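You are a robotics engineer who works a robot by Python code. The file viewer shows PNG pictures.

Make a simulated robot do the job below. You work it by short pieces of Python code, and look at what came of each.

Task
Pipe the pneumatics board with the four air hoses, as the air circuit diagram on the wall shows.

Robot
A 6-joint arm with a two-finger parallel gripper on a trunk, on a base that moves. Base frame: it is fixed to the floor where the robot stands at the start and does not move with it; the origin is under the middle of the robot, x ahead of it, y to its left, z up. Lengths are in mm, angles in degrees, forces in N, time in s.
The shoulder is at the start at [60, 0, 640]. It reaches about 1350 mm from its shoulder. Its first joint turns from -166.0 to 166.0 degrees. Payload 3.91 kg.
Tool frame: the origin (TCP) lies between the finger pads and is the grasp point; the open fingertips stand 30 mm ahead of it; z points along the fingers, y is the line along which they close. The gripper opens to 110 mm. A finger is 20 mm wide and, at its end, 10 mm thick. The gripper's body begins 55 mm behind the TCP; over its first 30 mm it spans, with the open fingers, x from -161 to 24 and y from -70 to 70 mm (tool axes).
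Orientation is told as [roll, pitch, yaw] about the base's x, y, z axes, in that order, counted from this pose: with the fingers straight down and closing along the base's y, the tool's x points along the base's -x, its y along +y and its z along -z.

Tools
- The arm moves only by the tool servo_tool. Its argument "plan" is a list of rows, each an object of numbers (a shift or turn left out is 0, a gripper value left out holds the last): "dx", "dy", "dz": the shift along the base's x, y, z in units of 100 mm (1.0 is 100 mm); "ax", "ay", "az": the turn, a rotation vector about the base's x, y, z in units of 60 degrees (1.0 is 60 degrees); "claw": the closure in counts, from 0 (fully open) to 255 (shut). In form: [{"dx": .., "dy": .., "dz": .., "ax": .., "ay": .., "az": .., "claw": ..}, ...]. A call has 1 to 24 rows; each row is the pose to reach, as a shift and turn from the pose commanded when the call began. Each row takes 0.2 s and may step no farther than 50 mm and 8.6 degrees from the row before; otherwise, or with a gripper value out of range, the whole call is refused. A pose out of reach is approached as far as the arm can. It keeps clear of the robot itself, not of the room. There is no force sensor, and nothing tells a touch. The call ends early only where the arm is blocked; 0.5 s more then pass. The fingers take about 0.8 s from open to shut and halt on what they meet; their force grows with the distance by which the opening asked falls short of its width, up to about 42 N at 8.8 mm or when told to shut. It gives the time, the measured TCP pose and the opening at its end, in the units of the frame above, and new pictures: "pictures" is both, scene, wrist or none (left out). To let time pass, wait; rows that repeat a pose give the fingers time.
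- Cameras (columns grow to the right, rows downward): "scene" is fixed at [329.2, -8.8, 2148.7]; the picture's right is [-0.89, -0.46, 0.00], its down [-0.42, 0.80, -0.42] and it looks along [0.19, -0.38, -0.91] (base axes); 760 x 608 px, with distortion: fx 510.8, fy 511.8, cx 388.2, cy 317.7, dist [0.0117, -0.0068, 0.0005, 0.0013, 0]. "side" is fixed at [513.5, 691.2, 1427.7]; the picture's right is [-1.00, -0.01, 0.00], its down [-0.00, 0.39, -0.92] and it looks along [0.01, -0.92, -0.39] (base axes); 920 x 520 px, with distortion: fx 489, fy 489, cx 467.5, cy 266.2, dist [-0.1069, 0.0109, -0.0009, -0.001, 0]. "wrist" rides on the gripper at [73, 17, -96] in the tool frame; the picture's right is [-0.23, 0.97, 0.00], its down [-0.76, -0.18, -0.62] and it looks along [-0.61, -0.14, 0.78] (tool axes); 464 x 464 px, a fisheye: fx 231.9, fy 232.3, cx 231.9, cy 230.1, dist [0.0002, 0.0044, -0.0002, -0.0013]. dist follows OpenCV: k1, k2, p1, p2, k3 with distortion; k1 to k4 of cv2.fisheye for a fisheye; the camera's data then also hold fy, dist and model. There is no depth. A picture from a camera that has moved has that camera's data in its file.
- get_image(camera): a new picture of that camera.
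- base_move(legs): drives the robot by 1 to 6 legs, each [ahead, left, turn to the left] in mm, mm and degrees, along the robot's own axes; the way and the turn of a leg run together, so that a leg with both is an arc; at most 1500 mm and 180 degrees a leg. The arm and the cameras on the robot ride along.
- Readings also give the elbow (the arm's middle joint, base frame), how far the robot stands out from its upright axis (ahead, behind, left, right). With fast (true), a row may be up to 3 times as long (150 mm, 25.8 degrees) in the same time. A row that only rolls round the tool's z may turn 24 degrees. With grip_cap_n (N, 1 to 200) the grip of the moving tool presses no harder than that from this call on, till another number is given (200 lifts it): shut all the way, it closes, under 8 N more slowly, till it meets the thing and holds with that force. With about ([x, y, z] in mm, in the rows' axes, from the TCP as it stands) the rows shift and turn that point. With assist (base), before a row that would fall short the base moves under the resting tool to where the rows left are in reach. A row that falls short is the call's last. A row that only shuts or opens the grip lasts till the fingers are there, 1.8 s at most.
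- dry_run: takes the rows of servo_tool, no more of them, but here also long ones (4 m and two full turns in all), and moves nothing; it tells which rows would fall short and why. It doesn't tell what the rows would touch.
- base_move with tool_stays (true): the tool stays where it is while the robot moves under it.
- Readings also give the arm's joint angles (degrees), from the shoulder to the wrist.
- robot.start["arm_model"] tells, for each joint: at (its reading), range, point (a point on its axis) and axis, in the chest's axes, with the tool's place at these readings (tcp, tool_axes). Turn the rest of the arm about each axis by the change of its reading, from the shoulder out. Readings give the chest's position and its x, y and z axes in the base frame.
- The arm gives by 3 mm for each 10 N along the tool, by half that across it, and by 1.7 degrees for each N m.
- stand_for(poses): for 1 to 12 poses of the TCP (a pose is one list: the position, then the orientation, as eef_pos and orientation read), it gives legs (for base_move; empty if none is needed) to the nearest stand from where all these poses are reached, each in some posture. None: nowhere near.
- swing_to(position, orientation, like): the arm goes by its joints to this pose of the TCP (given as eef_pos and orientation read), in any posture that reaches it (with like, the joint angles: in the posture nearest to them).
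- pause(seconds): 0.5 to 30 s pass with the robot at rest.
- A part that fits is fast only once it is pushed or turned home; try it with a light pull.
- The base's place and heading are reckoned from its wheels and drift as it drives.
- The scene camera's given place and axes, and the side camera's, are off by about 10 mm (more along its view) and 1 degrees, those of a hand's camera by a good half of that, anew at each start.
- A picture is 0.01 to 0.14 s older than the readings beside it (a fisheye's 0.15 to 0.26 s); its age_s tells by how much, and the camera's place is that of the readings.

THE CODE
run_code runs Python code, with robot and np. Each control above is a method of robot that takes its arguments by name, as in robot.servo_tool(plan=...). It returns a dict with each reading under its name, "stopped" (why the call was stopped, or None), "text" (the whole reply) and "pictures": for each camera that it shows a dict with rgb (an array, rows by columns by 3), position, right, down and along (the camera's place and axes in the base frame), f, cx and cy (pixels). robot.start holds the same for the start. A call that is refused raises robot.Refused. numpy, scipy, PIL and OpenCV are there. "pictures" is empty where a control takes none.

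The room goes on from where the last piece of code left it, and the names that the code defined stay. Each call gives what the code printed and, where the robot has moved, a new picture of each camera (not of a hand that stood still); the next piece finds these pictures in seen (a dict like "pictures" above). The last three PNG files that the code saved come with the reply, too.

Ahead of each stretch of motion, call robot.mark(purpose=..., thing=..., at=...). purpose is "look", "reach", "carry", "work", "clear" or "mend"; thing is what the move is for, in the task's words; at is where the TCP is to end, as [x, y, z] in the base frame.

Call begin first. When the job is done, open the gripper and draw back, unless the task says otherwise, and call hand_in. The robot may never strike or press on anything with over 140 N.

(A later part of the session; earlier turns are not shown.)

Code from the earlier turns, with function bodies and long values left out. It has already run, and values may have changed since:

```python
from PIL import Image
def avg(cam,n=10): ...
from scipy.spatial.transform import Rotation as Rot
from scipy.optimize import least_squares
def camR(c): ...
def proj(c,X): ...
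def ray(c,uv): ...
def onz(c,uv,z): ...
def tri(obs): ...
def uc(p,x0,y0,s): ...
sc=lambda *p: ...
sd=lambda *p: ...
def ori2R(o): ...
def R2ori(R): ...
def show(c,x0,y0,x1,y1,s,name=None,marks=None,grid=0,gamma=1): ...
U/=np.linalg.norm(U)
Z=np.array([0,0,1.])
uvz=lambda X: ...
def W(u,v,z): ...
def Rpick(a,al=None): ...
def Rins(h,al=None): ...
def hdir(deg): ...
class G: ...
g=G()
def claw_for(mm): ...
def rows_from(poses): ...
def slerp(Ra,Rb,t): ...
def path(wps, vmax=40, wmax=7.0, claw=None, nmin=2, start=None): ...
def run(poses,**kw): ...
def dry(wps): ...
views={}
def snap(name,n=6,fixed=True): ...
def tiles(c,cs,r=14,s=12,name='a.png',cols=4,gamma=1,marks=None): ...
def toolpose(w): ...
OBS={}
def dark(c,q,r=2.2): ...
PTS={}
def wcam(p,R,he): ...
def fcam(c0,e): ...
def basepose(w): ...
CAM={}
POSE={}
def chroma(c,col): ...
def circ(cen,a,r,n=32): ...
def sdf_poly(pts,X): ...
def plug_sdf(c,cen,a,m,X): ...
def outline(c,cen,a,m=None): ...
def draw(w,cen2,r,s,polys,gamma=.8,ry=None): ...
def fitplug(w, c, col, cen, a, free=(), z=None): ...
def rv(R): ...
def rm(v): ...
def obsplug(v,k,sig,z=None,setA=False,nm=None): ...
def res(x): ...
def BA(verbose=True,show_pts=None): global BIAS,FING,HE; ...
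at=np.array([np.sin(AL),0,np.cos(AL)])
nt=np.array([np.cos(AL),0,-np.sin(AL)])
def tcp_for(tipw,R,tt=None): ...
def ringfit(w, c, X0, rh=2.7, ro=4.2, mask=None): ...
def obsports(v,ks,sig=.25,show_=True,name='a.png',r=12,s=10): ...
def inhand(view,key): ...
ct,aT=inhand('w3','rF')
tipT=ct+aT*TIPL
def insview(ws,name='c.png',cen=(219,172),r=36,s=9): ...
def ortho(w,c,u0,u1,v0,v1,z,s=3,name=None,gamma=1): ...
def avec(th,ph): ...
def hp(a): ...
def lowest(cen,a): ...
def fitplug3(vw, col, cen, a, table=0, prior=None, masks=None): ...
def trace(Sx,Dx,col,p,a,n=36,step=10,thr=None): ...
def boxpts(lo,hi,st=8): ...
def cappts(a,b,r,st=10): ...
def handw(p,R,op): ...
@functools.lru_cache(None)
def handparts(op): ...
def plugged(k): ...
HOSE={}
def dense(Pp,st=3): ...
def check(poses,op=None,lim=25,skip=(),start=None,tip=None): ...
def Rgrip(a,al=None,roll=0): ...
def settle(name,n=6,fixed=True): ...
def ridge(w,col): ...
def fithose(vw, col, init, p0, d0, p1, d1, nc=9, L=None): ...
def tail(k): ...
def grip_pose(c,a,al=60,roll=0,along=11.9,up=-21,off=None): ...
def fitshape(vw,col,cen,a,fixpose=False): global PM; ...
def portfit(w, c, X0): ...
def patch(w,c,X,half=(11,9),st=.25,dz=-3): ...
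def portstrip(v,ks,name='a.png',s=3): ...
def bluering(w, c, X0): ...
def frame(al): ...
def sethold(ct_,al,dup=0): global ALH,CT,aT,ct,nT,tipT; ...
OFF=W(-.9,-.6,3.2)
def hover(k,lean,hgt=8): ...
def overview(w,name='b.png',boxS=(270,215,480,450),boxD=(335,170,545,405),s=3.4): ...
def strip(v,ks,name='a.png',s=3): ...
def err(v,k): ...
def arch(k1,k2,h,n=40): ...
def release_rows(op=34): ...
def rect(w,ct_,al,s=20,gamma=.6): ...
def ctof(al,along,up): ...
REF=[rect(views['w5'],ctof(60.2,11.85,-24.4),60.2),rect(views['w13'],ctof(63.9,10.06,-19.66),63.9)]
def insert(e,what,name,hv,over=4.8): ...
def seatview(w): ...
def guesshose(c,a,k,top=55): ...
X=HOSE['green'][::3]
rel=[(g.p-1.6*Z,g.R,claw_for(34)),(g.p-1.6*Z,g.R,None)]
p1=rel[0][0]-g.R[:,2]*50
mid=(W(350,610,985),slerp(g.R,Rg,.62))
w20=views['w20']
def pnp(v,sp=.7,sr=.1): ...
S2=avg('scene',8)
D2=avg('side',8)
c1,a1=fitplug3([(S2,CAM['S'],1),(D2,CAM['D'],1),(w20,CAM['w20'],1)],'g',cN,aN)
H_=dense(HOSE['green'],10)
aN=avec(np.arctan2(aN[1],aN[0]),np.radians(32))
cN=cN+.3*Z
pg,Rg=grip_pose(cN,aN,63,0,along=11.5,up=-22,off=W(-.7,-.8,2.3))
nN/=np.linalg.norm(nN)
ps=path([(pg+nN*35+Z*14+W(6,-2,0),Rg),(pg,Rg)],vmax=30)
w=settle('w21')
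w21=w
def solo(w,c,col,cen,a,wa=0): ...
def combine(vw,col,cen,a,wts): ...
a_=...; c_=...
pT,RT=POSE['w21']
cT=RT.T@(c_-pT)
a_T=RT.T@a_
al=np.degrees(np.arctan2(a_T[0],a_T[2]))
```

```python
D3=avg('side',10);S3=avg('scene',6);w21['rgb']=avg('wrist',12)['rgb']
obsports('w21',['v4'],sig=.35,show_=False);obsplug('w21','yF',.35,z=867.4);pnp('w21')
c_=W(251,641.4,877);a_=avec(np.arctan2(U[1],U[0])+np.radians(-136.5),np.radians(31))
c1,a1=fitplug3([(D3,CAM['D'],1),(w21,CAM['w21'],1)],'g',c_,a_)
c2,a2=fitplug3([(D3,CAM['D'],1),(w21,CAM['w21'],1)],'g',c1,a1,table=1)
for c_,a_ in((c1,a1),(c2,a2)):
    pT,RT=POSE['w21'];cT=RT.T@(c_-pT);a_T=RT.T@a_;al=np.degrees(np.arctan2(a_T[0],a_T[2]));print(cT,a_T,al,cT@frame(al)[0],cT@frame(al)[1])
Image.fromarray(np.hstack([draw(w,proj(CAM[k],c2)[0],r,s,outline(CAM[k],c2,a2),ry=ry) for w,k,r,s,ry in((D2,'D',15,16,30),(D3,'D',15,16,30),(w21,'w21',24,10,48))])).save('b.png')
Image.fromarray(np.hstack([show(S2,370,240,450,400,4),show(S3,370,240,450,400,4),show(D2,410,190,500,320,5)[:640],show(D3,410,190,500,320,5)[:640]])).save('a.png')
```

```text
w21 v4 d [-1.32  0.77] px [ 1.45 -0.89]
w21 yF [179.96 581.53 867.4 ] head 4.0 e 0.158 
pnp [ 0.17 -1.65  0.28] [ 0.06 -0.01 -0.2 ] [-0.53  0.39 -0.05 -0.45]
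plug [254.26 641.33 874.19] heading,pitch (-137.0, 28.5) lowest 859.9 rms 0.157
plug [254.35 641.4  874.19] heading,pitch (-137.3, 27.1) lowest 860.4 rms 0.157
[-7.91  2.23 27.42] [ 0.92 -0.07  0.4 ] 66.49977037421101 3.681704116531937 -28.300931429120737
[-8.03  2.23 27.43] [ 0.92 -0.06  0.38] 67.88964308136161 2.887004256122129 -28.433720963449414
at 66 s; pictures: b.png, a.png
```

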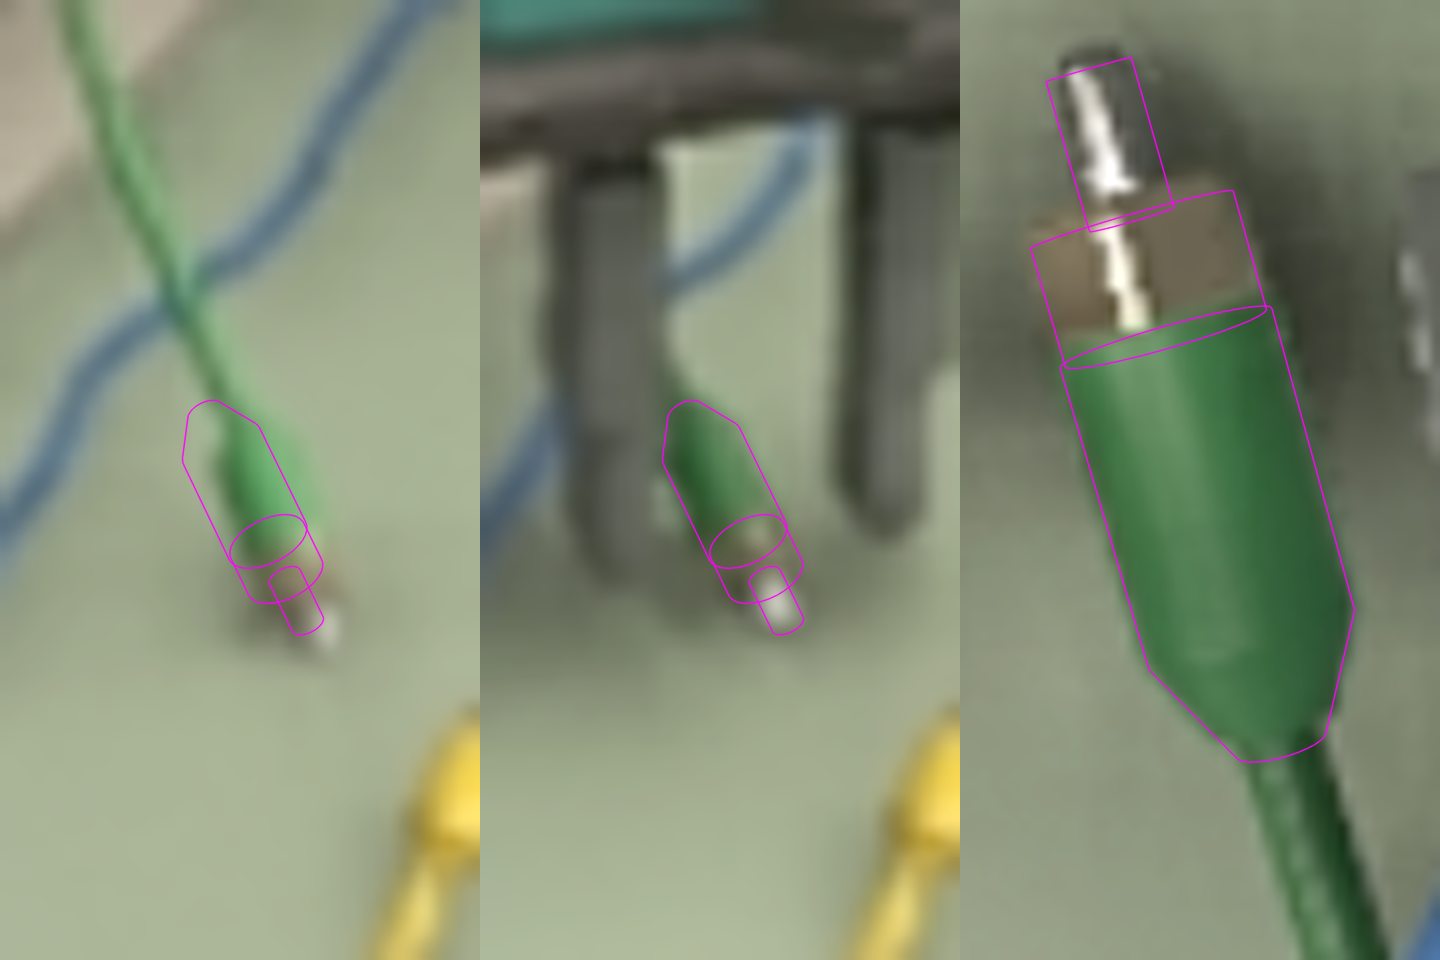

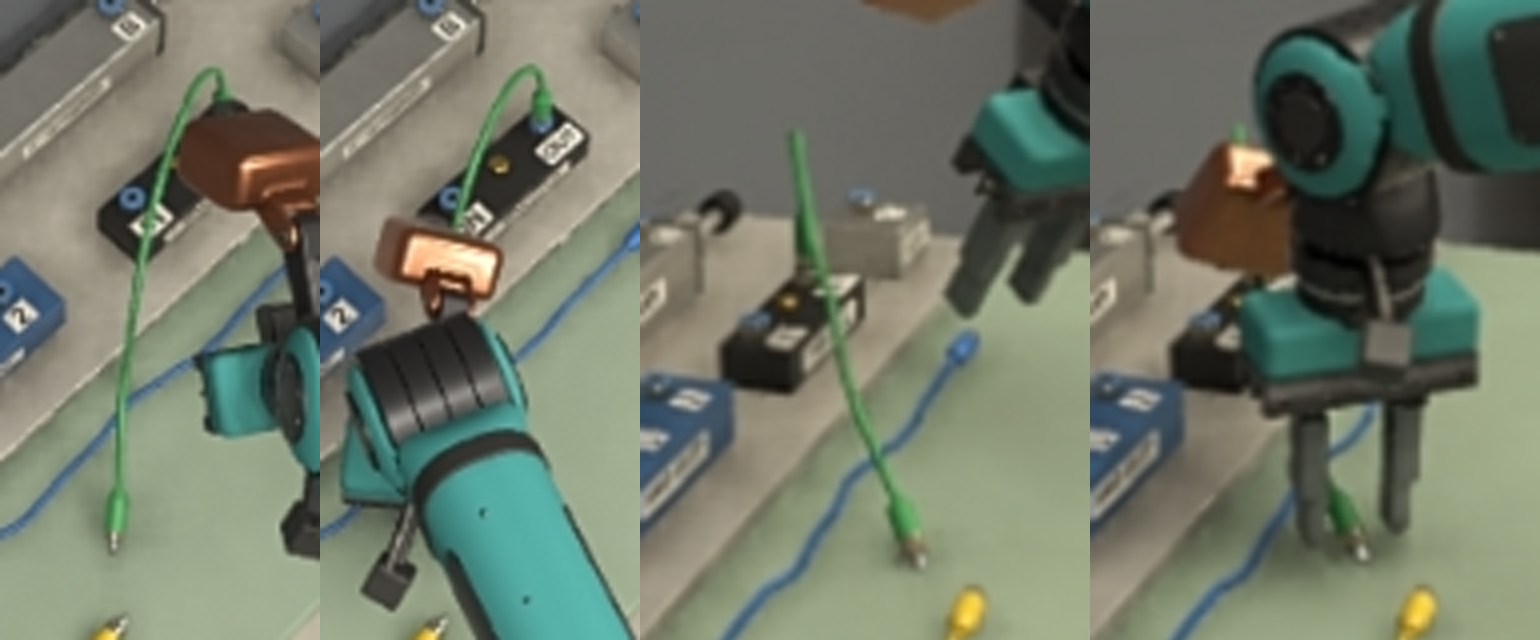

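```python
pT,RT=POSE['w21'];piv=g.p+(c1-pT)
Rz=Rot.from_rotvec(Z*np.radians(3.3)).as_matrix()
sh=RT@np.array([-5.2,2.2,0.6])
pn=piv+Rz@(g.p+sh-piv);Rn=Rz@g.R
print(Rn.T@a1, uvz(pn-g.p));check([(pn,Rn)],op=34,skip=['green'])
run([(g.p+(pn-g.p)*.6,slerp(g.R,Rn,.6),claw_for(29)),(pn,Rn,claw_for(25)),(pn,Rn,255)])
w=settle('w22',n=12);w['contact']=True
Image.fromarray(np.hstack([rect(views['w3'],ctof(60.2,11.85,-24.4),60.2),rect(views['w12'],ctof(63.9,10.06,-19.66),63.9),rect(w,ctof(67,8.5,-25),67)])).save('a.png')
```

```text
[ 0.92 -0.01  0.4 ] [ 2.9   4.77 -0.14]
rows 1 near: [((9.8, 0), ('finger', 'table')), ((14.4, 0), ('finger', 'blue'))]
t 67.0 uvz [249.76 640.44 901.6 ] meas-cmd [-2.01  1.04  3.5 ] [ 0.01  0.22 -0.01] open 12.6 j [41.6, 4.0, 0.0, 103.5, -2.2, 67.9, 24.5]  
w22 cam in tool [ 71.66  15.69 -94.22] cam in cmd tool [ 71.98  18.13 -97.84] rot [-0.02  0.02  0.04]
  eef [249.76 640.44 901.6 ] eef-cmd [-2.01  1.04  3.5 ] cam-cmd [-0.07  1.28  1.91] open 12.6
at 68 s; pictures: scene, wrist, side, a.png
```

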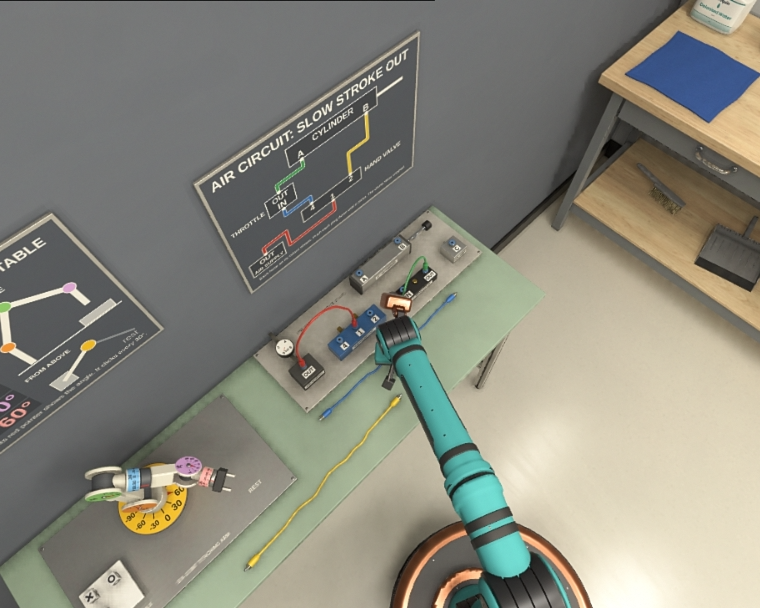

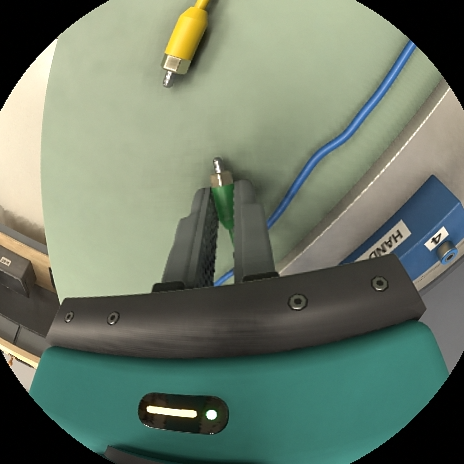

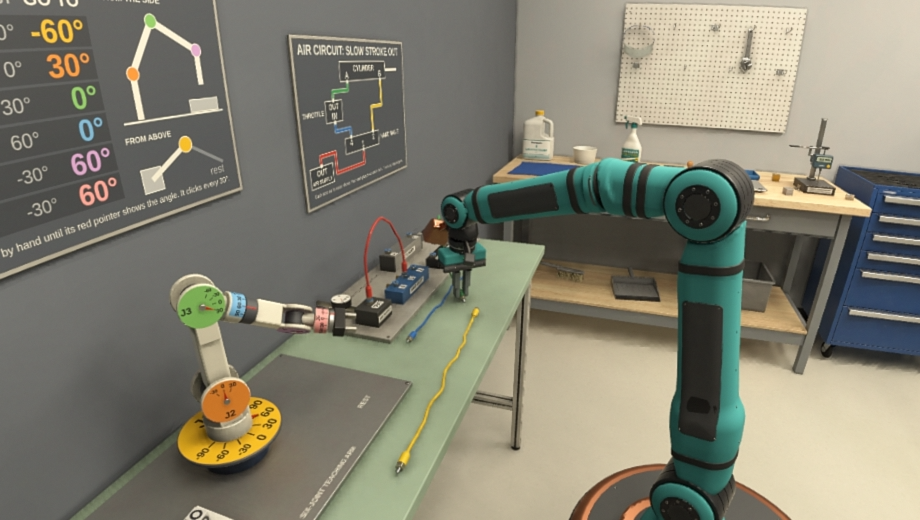

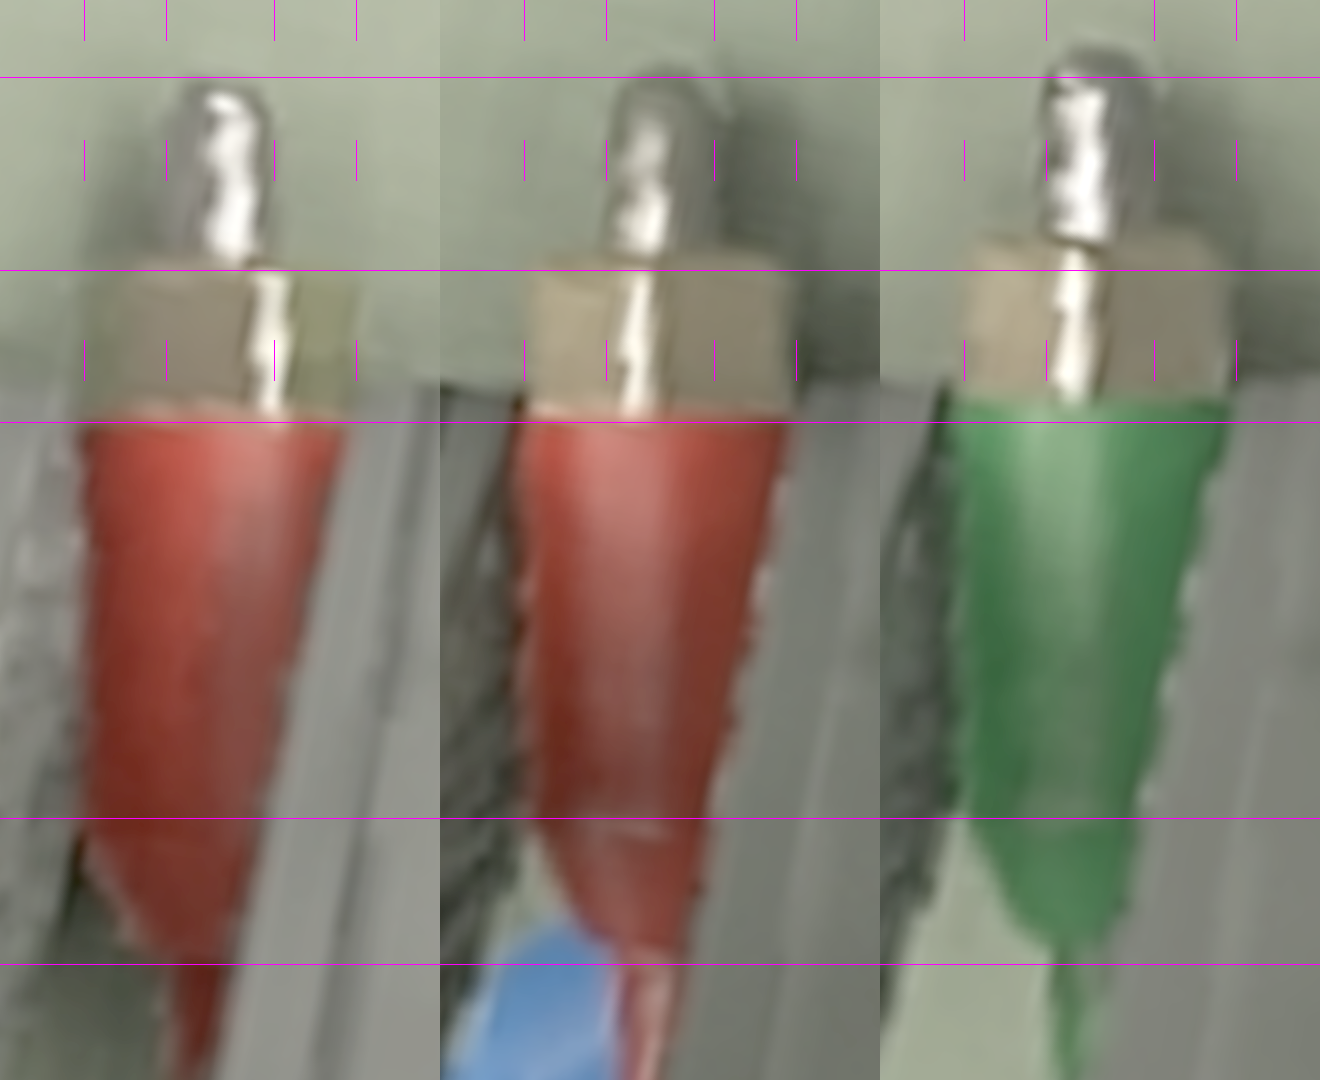

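```python
sethold(ctof(67.5,9.3,-23),67.5)
OFF=W(-.9,-1.2,1.8)
ph,Ri=hover('A',10,hgt=8);print(uvz(ph));HOSE.pop('green')
HOSE['red']=fithose([(S2,CAM['S']),(D2,CAM['D']),(w20,CAM['w20'])],'r',HOSE['red'],tail('sup'),Z,tail('v1'),Z)
Ra=g.R.copy()
ps=path([(g.p+W(12,14,48),slerp(Ra,Ri,.1)),(W(325,735,995),slerp(Ra,Ri,.65)),(ph+W(2,-36,24),slerp(Ra,Ri,.98)),(ph,Ri)],vmax=34);check(ps,op=13,tip=tipT)
check([(ph-24*Z,Ri)],op=13,start=(ph,Ri))
robot.mark(purpose='carry',thing='green air hose to cylinder port A',at=ph.tolist())
```

```text
hold: along 9.3 up -23.0 alpha 67.5
[360.26 873.61 971.53]
r length 353.0 top [ 148.53  803.37 1089.26]
rows 15 near: [((9.1, 0), ('tip', 'table')), ((9.5, 14), ('tip', 'p_A')), ((15.6, 0), ('finger', 'table')), ((18.6, 14), ('tip', 'cyl')), ((22.7, 0), ('finger', 'blue'))]
rows 1 near: [((1.2, 0), ('finger', 'p_A')), ((10.3, 0), ('finger', 'cyl')), ((19.6, 0), ('cam', 'throttle')), ((21.0, 0), ('cam', 'valve'))]
at 68 s; pictures: none, as the robot has not moved
```

```python
run(ps)
w=settle('w23',n=12)
PK=['sup','v4','v1','v2','tin','tout','A','B','C','scr2','scr3','scr4']
show(w,0,0,464,330,3,'a.png',marks=proj(CAM['w23'],[PTS[k] for k in PK]));overview(w)
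Image.fromarray(np.hstack(REF+[rect(w,ct,ALH)])).save('c.png')
```

```text
t 71.2 uvz [358.6  871.01 974.1 ] meas-cmd [-1.66 -2.6   2.57] [-0.18 -0.18 -0.01] open 12.6 j [50.6, 16.6, 0.0, 92.9, 78.5, 40.0, -94.8]  
w23 cam in tool [ 73.52  16.27 -95.33] cam in cmd tool [ 72.61  18.68 -97.87] rot [-0.02 -0.06  0.  ]
  eef [358.57 871.11 973.8 ] eef-cmd [-1.69 -2.5   2.27] cam-cmd [-1.2  -1.95  1.49] open 12.6
at 72 s; pictures: scene, wrist, side, a.png, b.png, c.png
```

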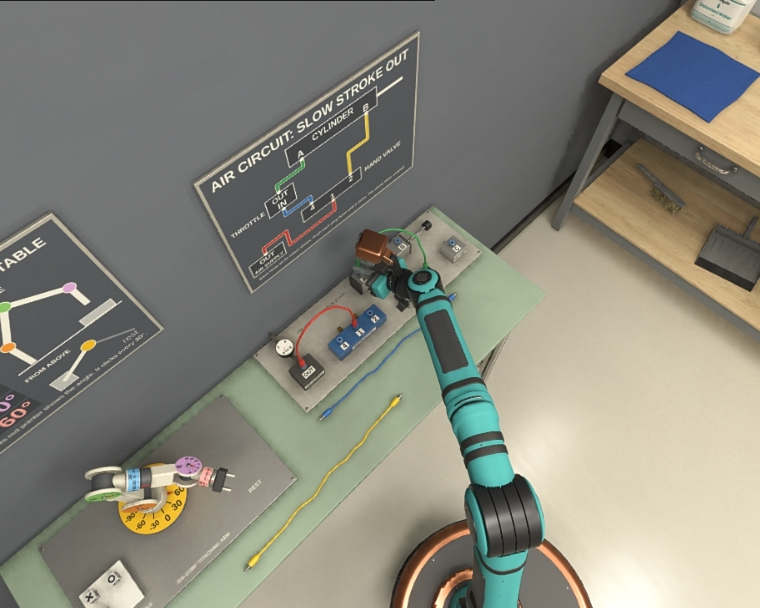

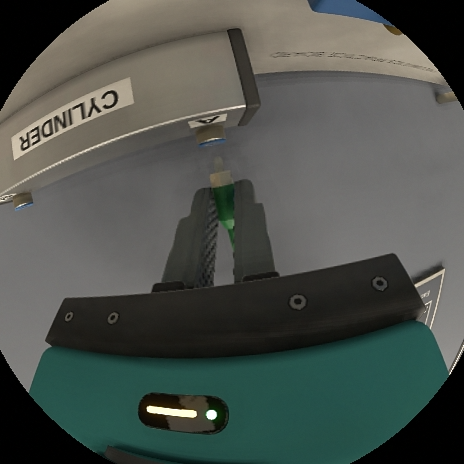

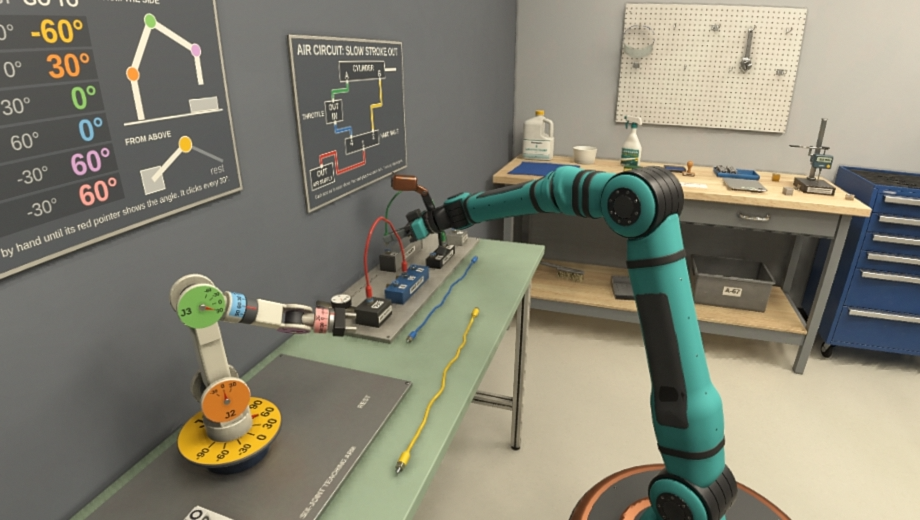

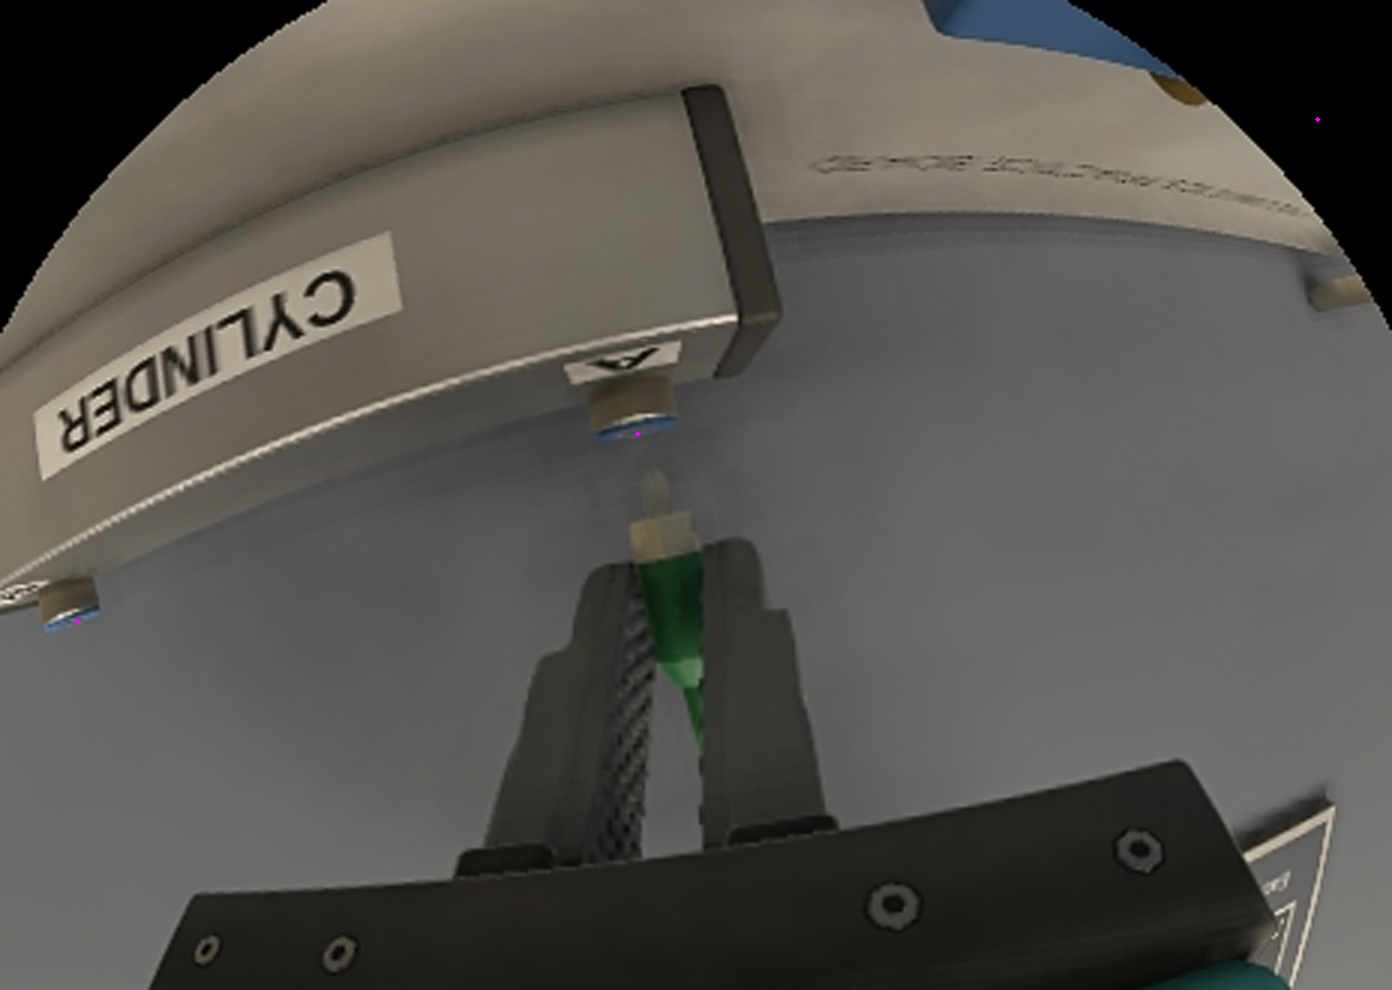

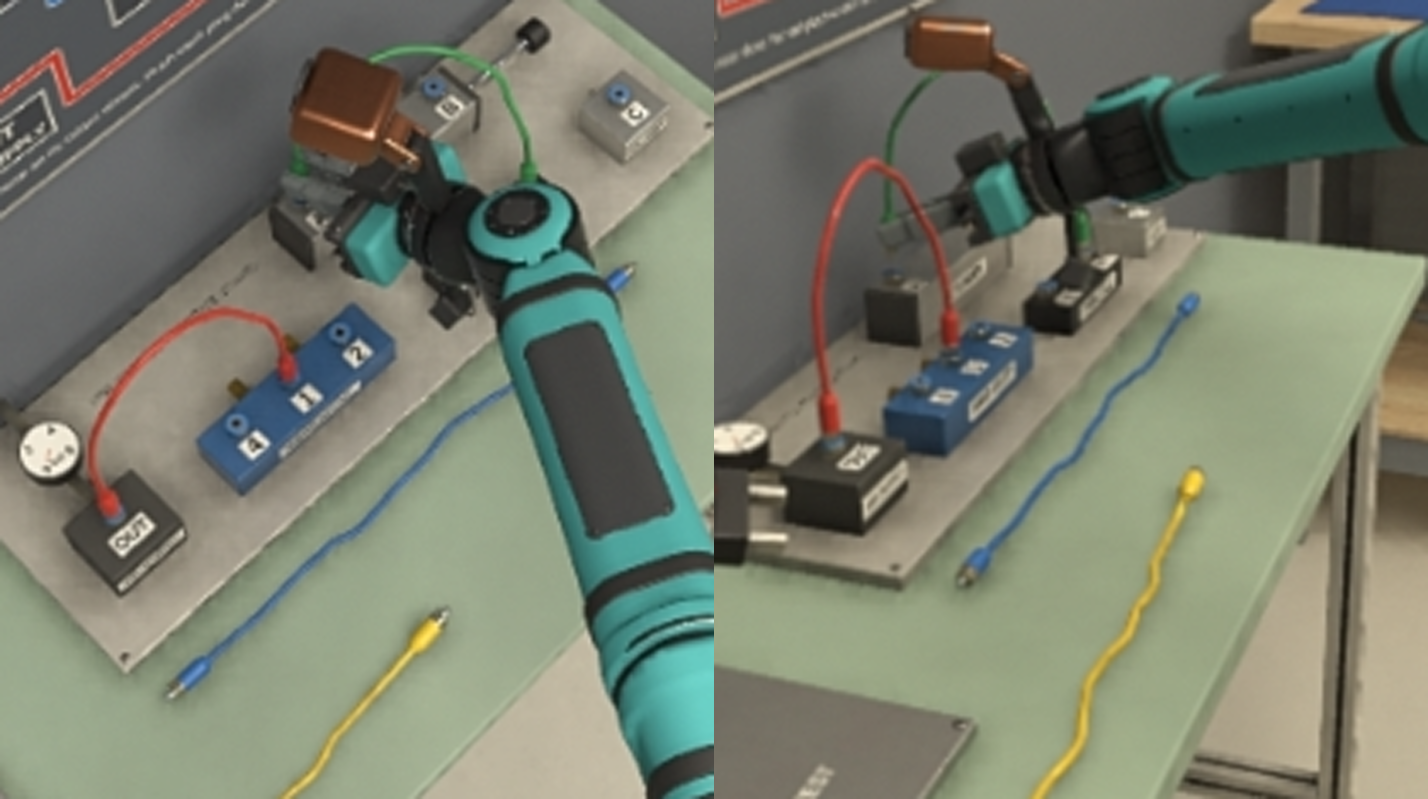

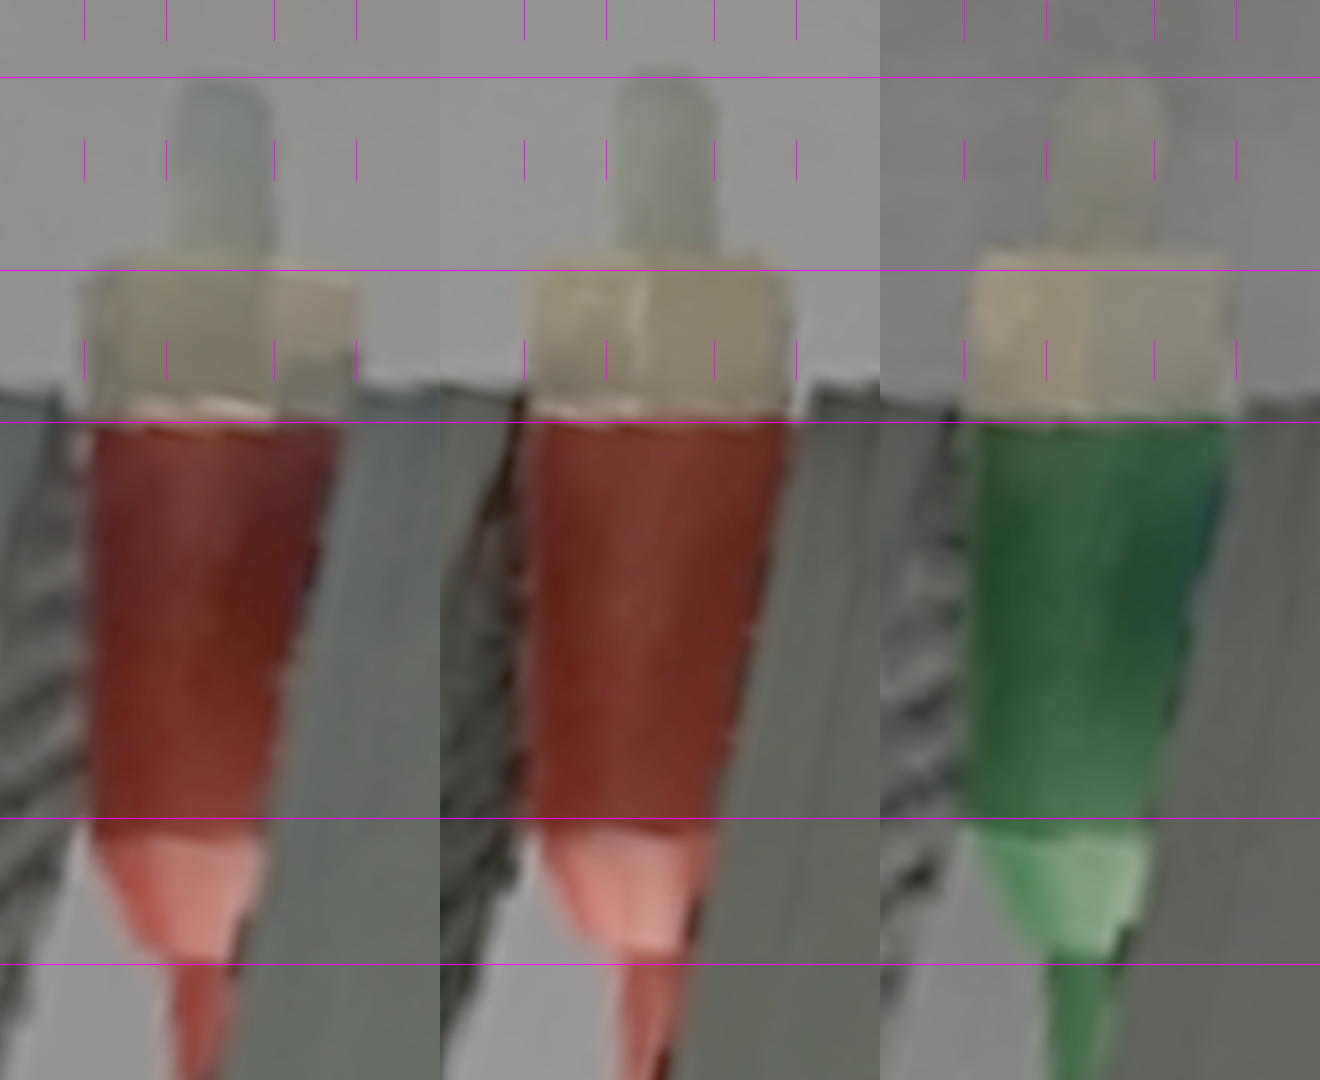

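```python
D4=avg('side',16);S4=avg('scene',10);p,R=POSE['w23']
cw=p+R@ct;aw=R@aT
q=proj(CAM['D'],cw)[0]
ln=proj(CAM['D'],[cw-aw*t for t in np.linspace(17,90,8)]);
im1=draw(D4,q,18,18,[],gamma=.6,ry=30);im2=draw(D4,q,18,18,outline(CAM['D'],cw,aw)+[ln,proj(CAM['D'],circ(PTS['A'],Z,8.1))],gamma=.6,ry=30)
Image.fromarray(np.hstack([im1,im2])).save('b.png')
q=proj(CAM['S'],cw)[0];ln=proj(CAM['S'],[cw-aw*t for t in np.linspace(17,90,8)])
Image.fromarray(np.hstack([draw(S4,q,18,18,[],gamma=.6),draw(S4,q,18,18,outline(CAM['S'],cw,aw)+[ln],gamma=.6)])).save('c.png')
pk=strip('w23',['A','B'],s=4)
```

```text
at 72 s; pictures: b.png, c.png, a.png
```

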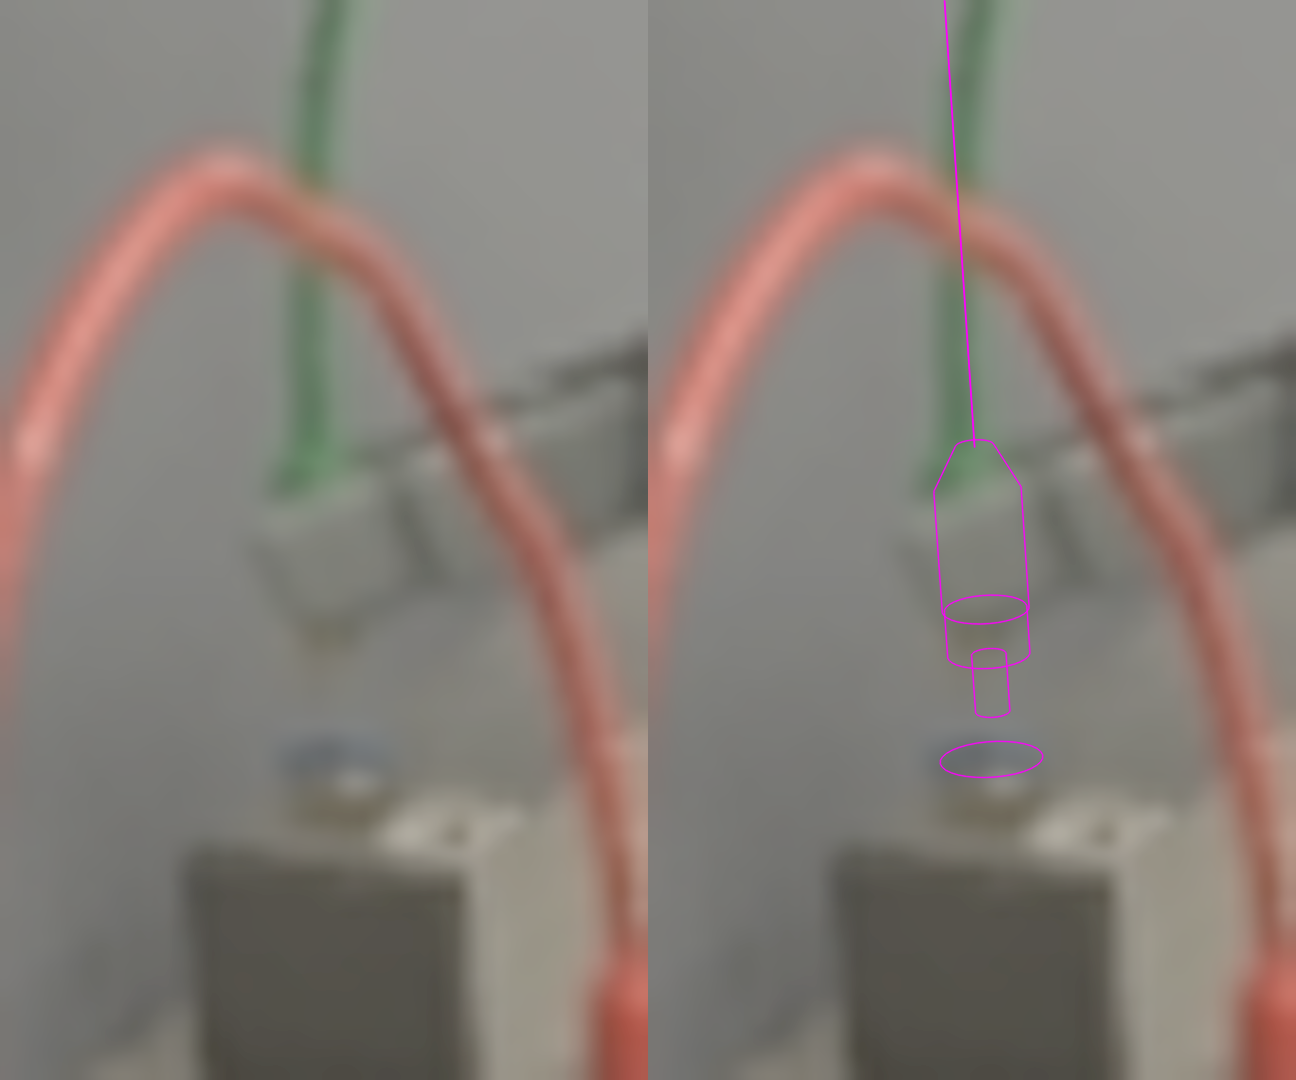

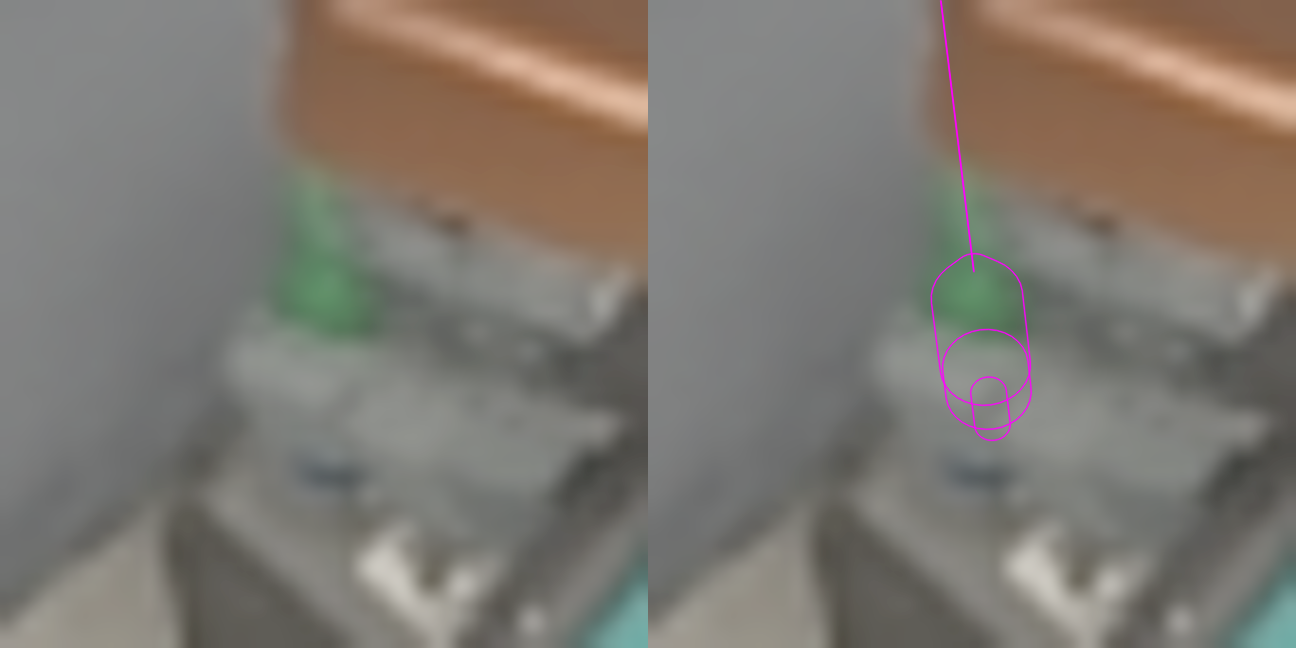

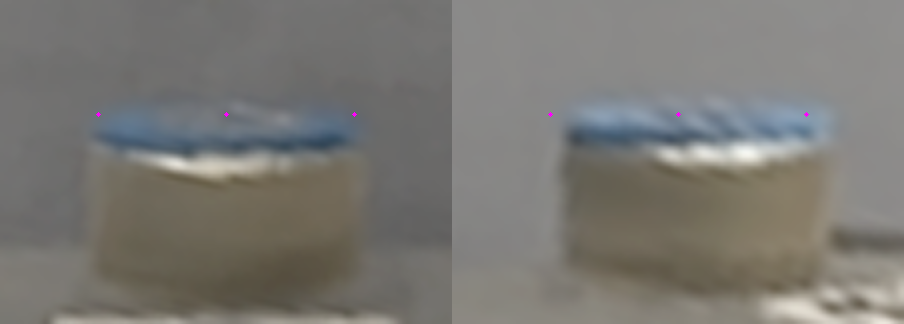

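```python
pk('A',227,121,.25);pk('B',698,116,.3)
BA(verbose=False,show_pts=['tin','tout','A','B','v2','v4','yF','bF','bN'])
sethold(ctof(67,9.7,-23),67)
e=err('w23','A')
```

```text
A 0.06 -0.44
B 1.25 -0.12
cost 76.1 n 353 HE [-3.8   4.2   2.32 -0.11  0.47  0.22] +- [0.26 0.19 0.36 0.07 0.06 0.05] fing [-0.41 -0.31  1.06] bias [-0.95 -0.92  1.99] [ 0.02 -0.07 -0.1 ]
S [-0.23 -0.96 -8.08 -0.73  0.6   0.03] D [-3.63  2.37 -6.6  -0.18 -0.12 -0.34]
A [355.32 895.07 928.67] +- [0.56 0.35 0.38]
B [505.13 894.63 928.67] +- [0.57 0.69 0.41]
bF [502.98 681.61 867.09] +- [0.35 0.63 0.72]
bN [ 35.25 682.32 867.66] +- [0.77 0.54 0.86]
tin [410.88 780.04 910.41] +- [0.37 0.31 0.37]
tout [498.94 780.09 910.25] +- [0.41 0.45 0.39]
v2 [295.19 790.53 917.27] +- [0.41 0.32 0.37]
v4 [185.08 790.59 917.26] +- [0.39 0.31 0.37]
yF [180.55 580.62 867.14] +- [0.39 0.41 0.59]
hold: along 9.7 up -23.0 alpha 67
tip-port uvz [-0.65 -0.17  8.51] in hand: depth 0.04 side 0.64 axis [ 0.    0.01 -1.  ] true-cmd [-1.7  -1.79  2.19] port px res [-0.02  0.04]
at 72 s; pictures: none, as the robot has not moved
```

```python
def insert(e,what,name,hv,over=6.2):
    p0_=g.p-np.array([e[0],e[1],0]);h=e[2];z0=POSE[hv][0][2]-g.p[2]
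    robot.mark(purpose='work',thing=what,at=(p0_-Z*(h+9.6)+OFF).tolist())
    R=g.R
    r=run([(p0_-Z*max(h-4,1),R,None),(p0_-Z*h,R,None),(p0_-Z*(h+4.5),R,None)])
    lag=np.array(r['eef_pos'])[2]-g.p[2]-z0
    if lag>3.9 or r['stopped']:
        print('RESISTS EARLY',lag);w=settle(name);w['contact']=True;seatview(w);return False
    r=run([(p0_-Z*(h+9),R,None),(p0_-Z*(h+13.5),R,None),(p0_-Z*(h+9.6+over-.5),R,None),(p0_-Z*(h+9.6+over),R,None)])
    lag=np.array(r['eef_pos'])[2]-g.p[2]-z0;print('press lag',lag)
    if lag>over+2.0 or r['stopped']:
        print('NOT HOME');w=settle(name);w['contact']=True;seatview(w);return False
    run([(p0_-Z*(h+10),R,None),(p0_-Z*(h+6.3),R,None)])
    w=settle(name,n=10);w['contact']=True;print('pull lag',w['p'][2]-g.p[2]-z0);seatview(w);return True
insert(e,'green air hose plug into cylinder port A','w24','w23')
```

```text
t 72.6 uvz [359.89 872.57 963.  ] meas-cmd [-1.02 -1.21  4.48] [-0.21 -0.48 -0.01] open 12.6 j [50.7, 17.1, 0.0, 93.5, 80.1, 39.9, -96.7]  
t 73.7 uvz [360.08 870.64 954.3 ] meas-cmd [-0.83 -3.14  7.08] [-0.1  -0.49  0.17] open 12.6 j [50.7, 17.3, 0.0, 94.2, 81.3, 40.1, -98.1]  
press lag 4.890824570264954
t 74.6 uvz [359.49 872.86 956.3 ] meas-cmd [-1.43 -0.92 -0.42] [0.21 0.38 0.13] open 12.6 j [50.7, 17.3, 0.0, 93.7, 79.0, 40.3, -95.9]  
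w24 cam in tool [ 73.39  15.83 -97.26] cam in cmd tool [ 73.14  17.25 -98.39] rot [ 0.01 -0.04 -0.03]
  eef [359.49 872.86 956.3 ] eef-cmd [-1.43 -0.92 -0.42] cam-cmd [-0.2  -2.01 -0.3 ] open 12.6
pull lag -2.6091754297350462
at 75 s; pictures: scene, wrist, side, c.png
```

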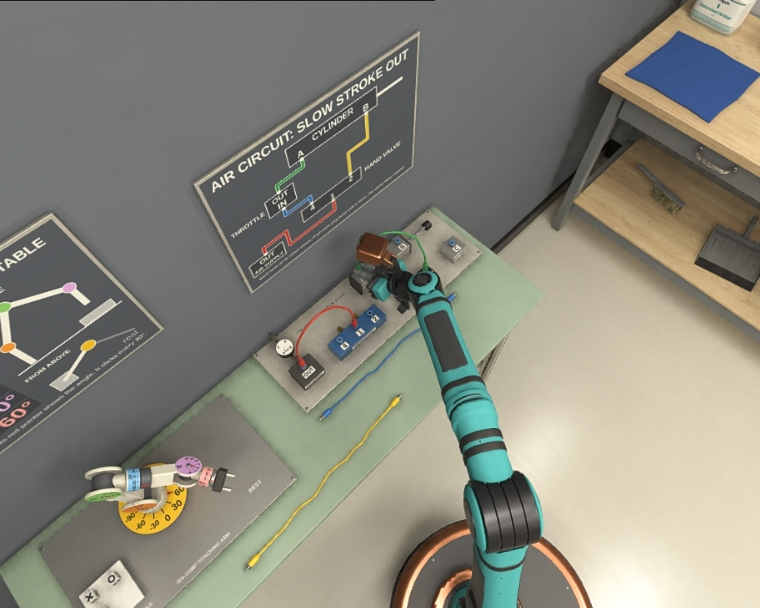

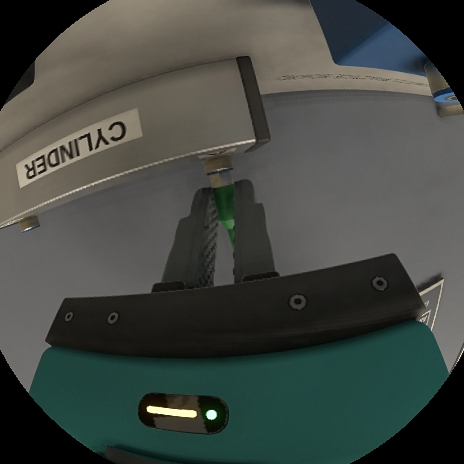

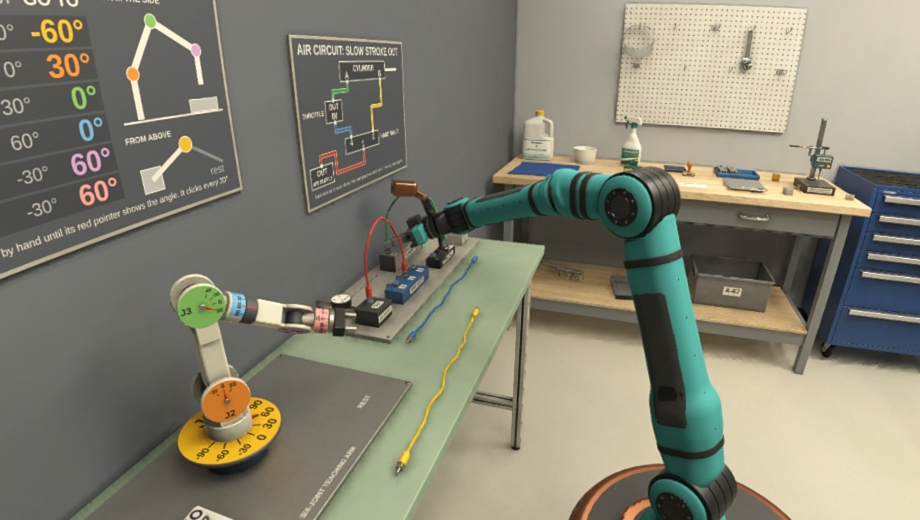

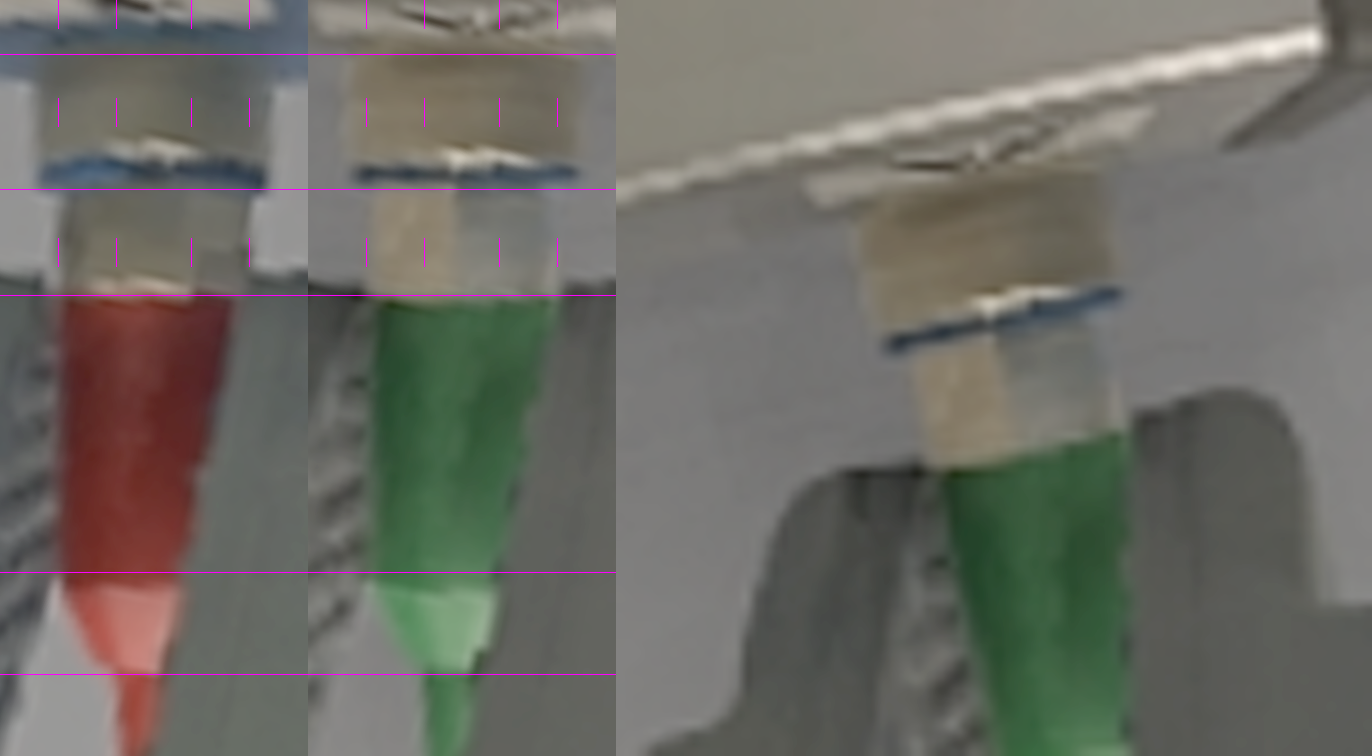

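```python
plugged('A');w=views['w24']
HOSE['green']=fithose([(w['S'],CAM['S']),(w['D'],CAM['D'])],'g',arch('A','tout',130),tail('A'),Z,tail('tout'),Z,L=353)
rel=[(g.p-2.6*Z,g.R,claw_for(34)),(g.p-2.6*Z,g.R,None)]
aY=avec(np.arctan2(U[1],U[0])+np.radians(3.3),0);cY=W(180.5,580.7,867.2)
pg,Rg=grip_pose(cY,aY,60,0,along=12,up=-24,off=W(-1,-.4,3.2));print(uvz(pg))
p1=rel[0][0]-g.R[:,2]*55
ps=path([(p1,g.R),(W(345,700,1015),slerp(g.R,Rg,.15)),(W(215,595,975),slerp(g.R,Rg,.88)),(pg+22*Z,Rg)],start=rel[0][:2],wmax=7.6)
ps+= [(pg+9*Z,Rg,None),(pg+2*Z,Rg,None),(pg,Rg,None)]
check(rel+ps,op=34)
```

```text
g length 350.0 top [ 466.05  839.9  1058.93]
[169.52 580.41 888.  ]
rows 25 near: [((-0.5, 24), ('finger', 'table')), ((6.5, 2), ('finger', 'plug_A')), ((11.2, 0), ('finger', 'p_A')), ((12.7, 2), ('finger', 'green')), ((12.9, 24), ('finger', 'yellow')), ((14.8, 24), ('orange', 'yellow')), ((16.9, 0), ('finger', 'cyl')), ((21.0, 1), ('cam', 'throttle')), ((21.5, 24), ('orange', 'table')), ((22.9, 0), ('cam', 'valve'))]
at 75 s; pictures: none, as the robot has not moved
```

```python
for i in (-1,-2,-3): ps[i]=(ps[i][0]+.3*Z,)+ps[i][1:]
robot.mark(purpose='clear',thing='green air hose plug in cylinder port A',at=p1.tolist())
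run(rel+ps[:3])
robot.mark(purpose='reach',thing='yellow air hose, right plug',at=pg.tolist())
run(ps[3:])
w=settle('w25',n=10);w['contact']=True
show(w,0,0,464,330,3,'a.png',marks=proj(CAM['w25'],[PTS[k] for k in PK+['bF']]));overview(w)
c_,a_,m,e=fitplug(w,CAM['w25'],'y',cY,aY);pT,RT=POSE['w25'];cT=RT.T@(c_-pT);print(uvz(c_),hp(a_),e,cT,cT@at,cT@nt)
Image.fromarray(np.hstack([rect(views['w3'],ctof(60.2,11.85,-24.4),60.2),rect(w,cT,60)])).save('c.png')
```

```text
t 76.6 uvz [364.72 778.9  993.6 ] meas-cmd [-1.3  -2.39  2.72] [-0.09 -0.17 -0.13] open 33.6 j [55.3, 9.8, 0.0, 99.3, 74.5, 45.2, -95.5]  
t 81.1 uvz [170.21 578.73 892.8 ] meas-cmd [ 0.69 -1.68  4.5 ] [-0.02 -0.08  0.31] open 33.7 j [26.9, -4.8, 0.0, 117.0, -32.7, 64.4, -89.3]  
w25 cam in tool [ 71.49  16.8  -94.43] cam in cmd tool [ 74.32  18.62 -97.97] rot [ 0.16  0.13 -0.09]
  eef [170.21 578.73 892.8 ] eef-cmd [ 0.69 -1.68  4.5 ] cam-cmd [-0.11 -1.87  2.38] open 33.9
[181.77 580.83 867.2 ] (4.2, -0.0) 0.13740594763351746 [-2.41 -1.41 27.79] 11.809668217502889 -25.27307914218819
at 82 s; pictures: scene, wrist, side, a.png, b.png, c.png
```

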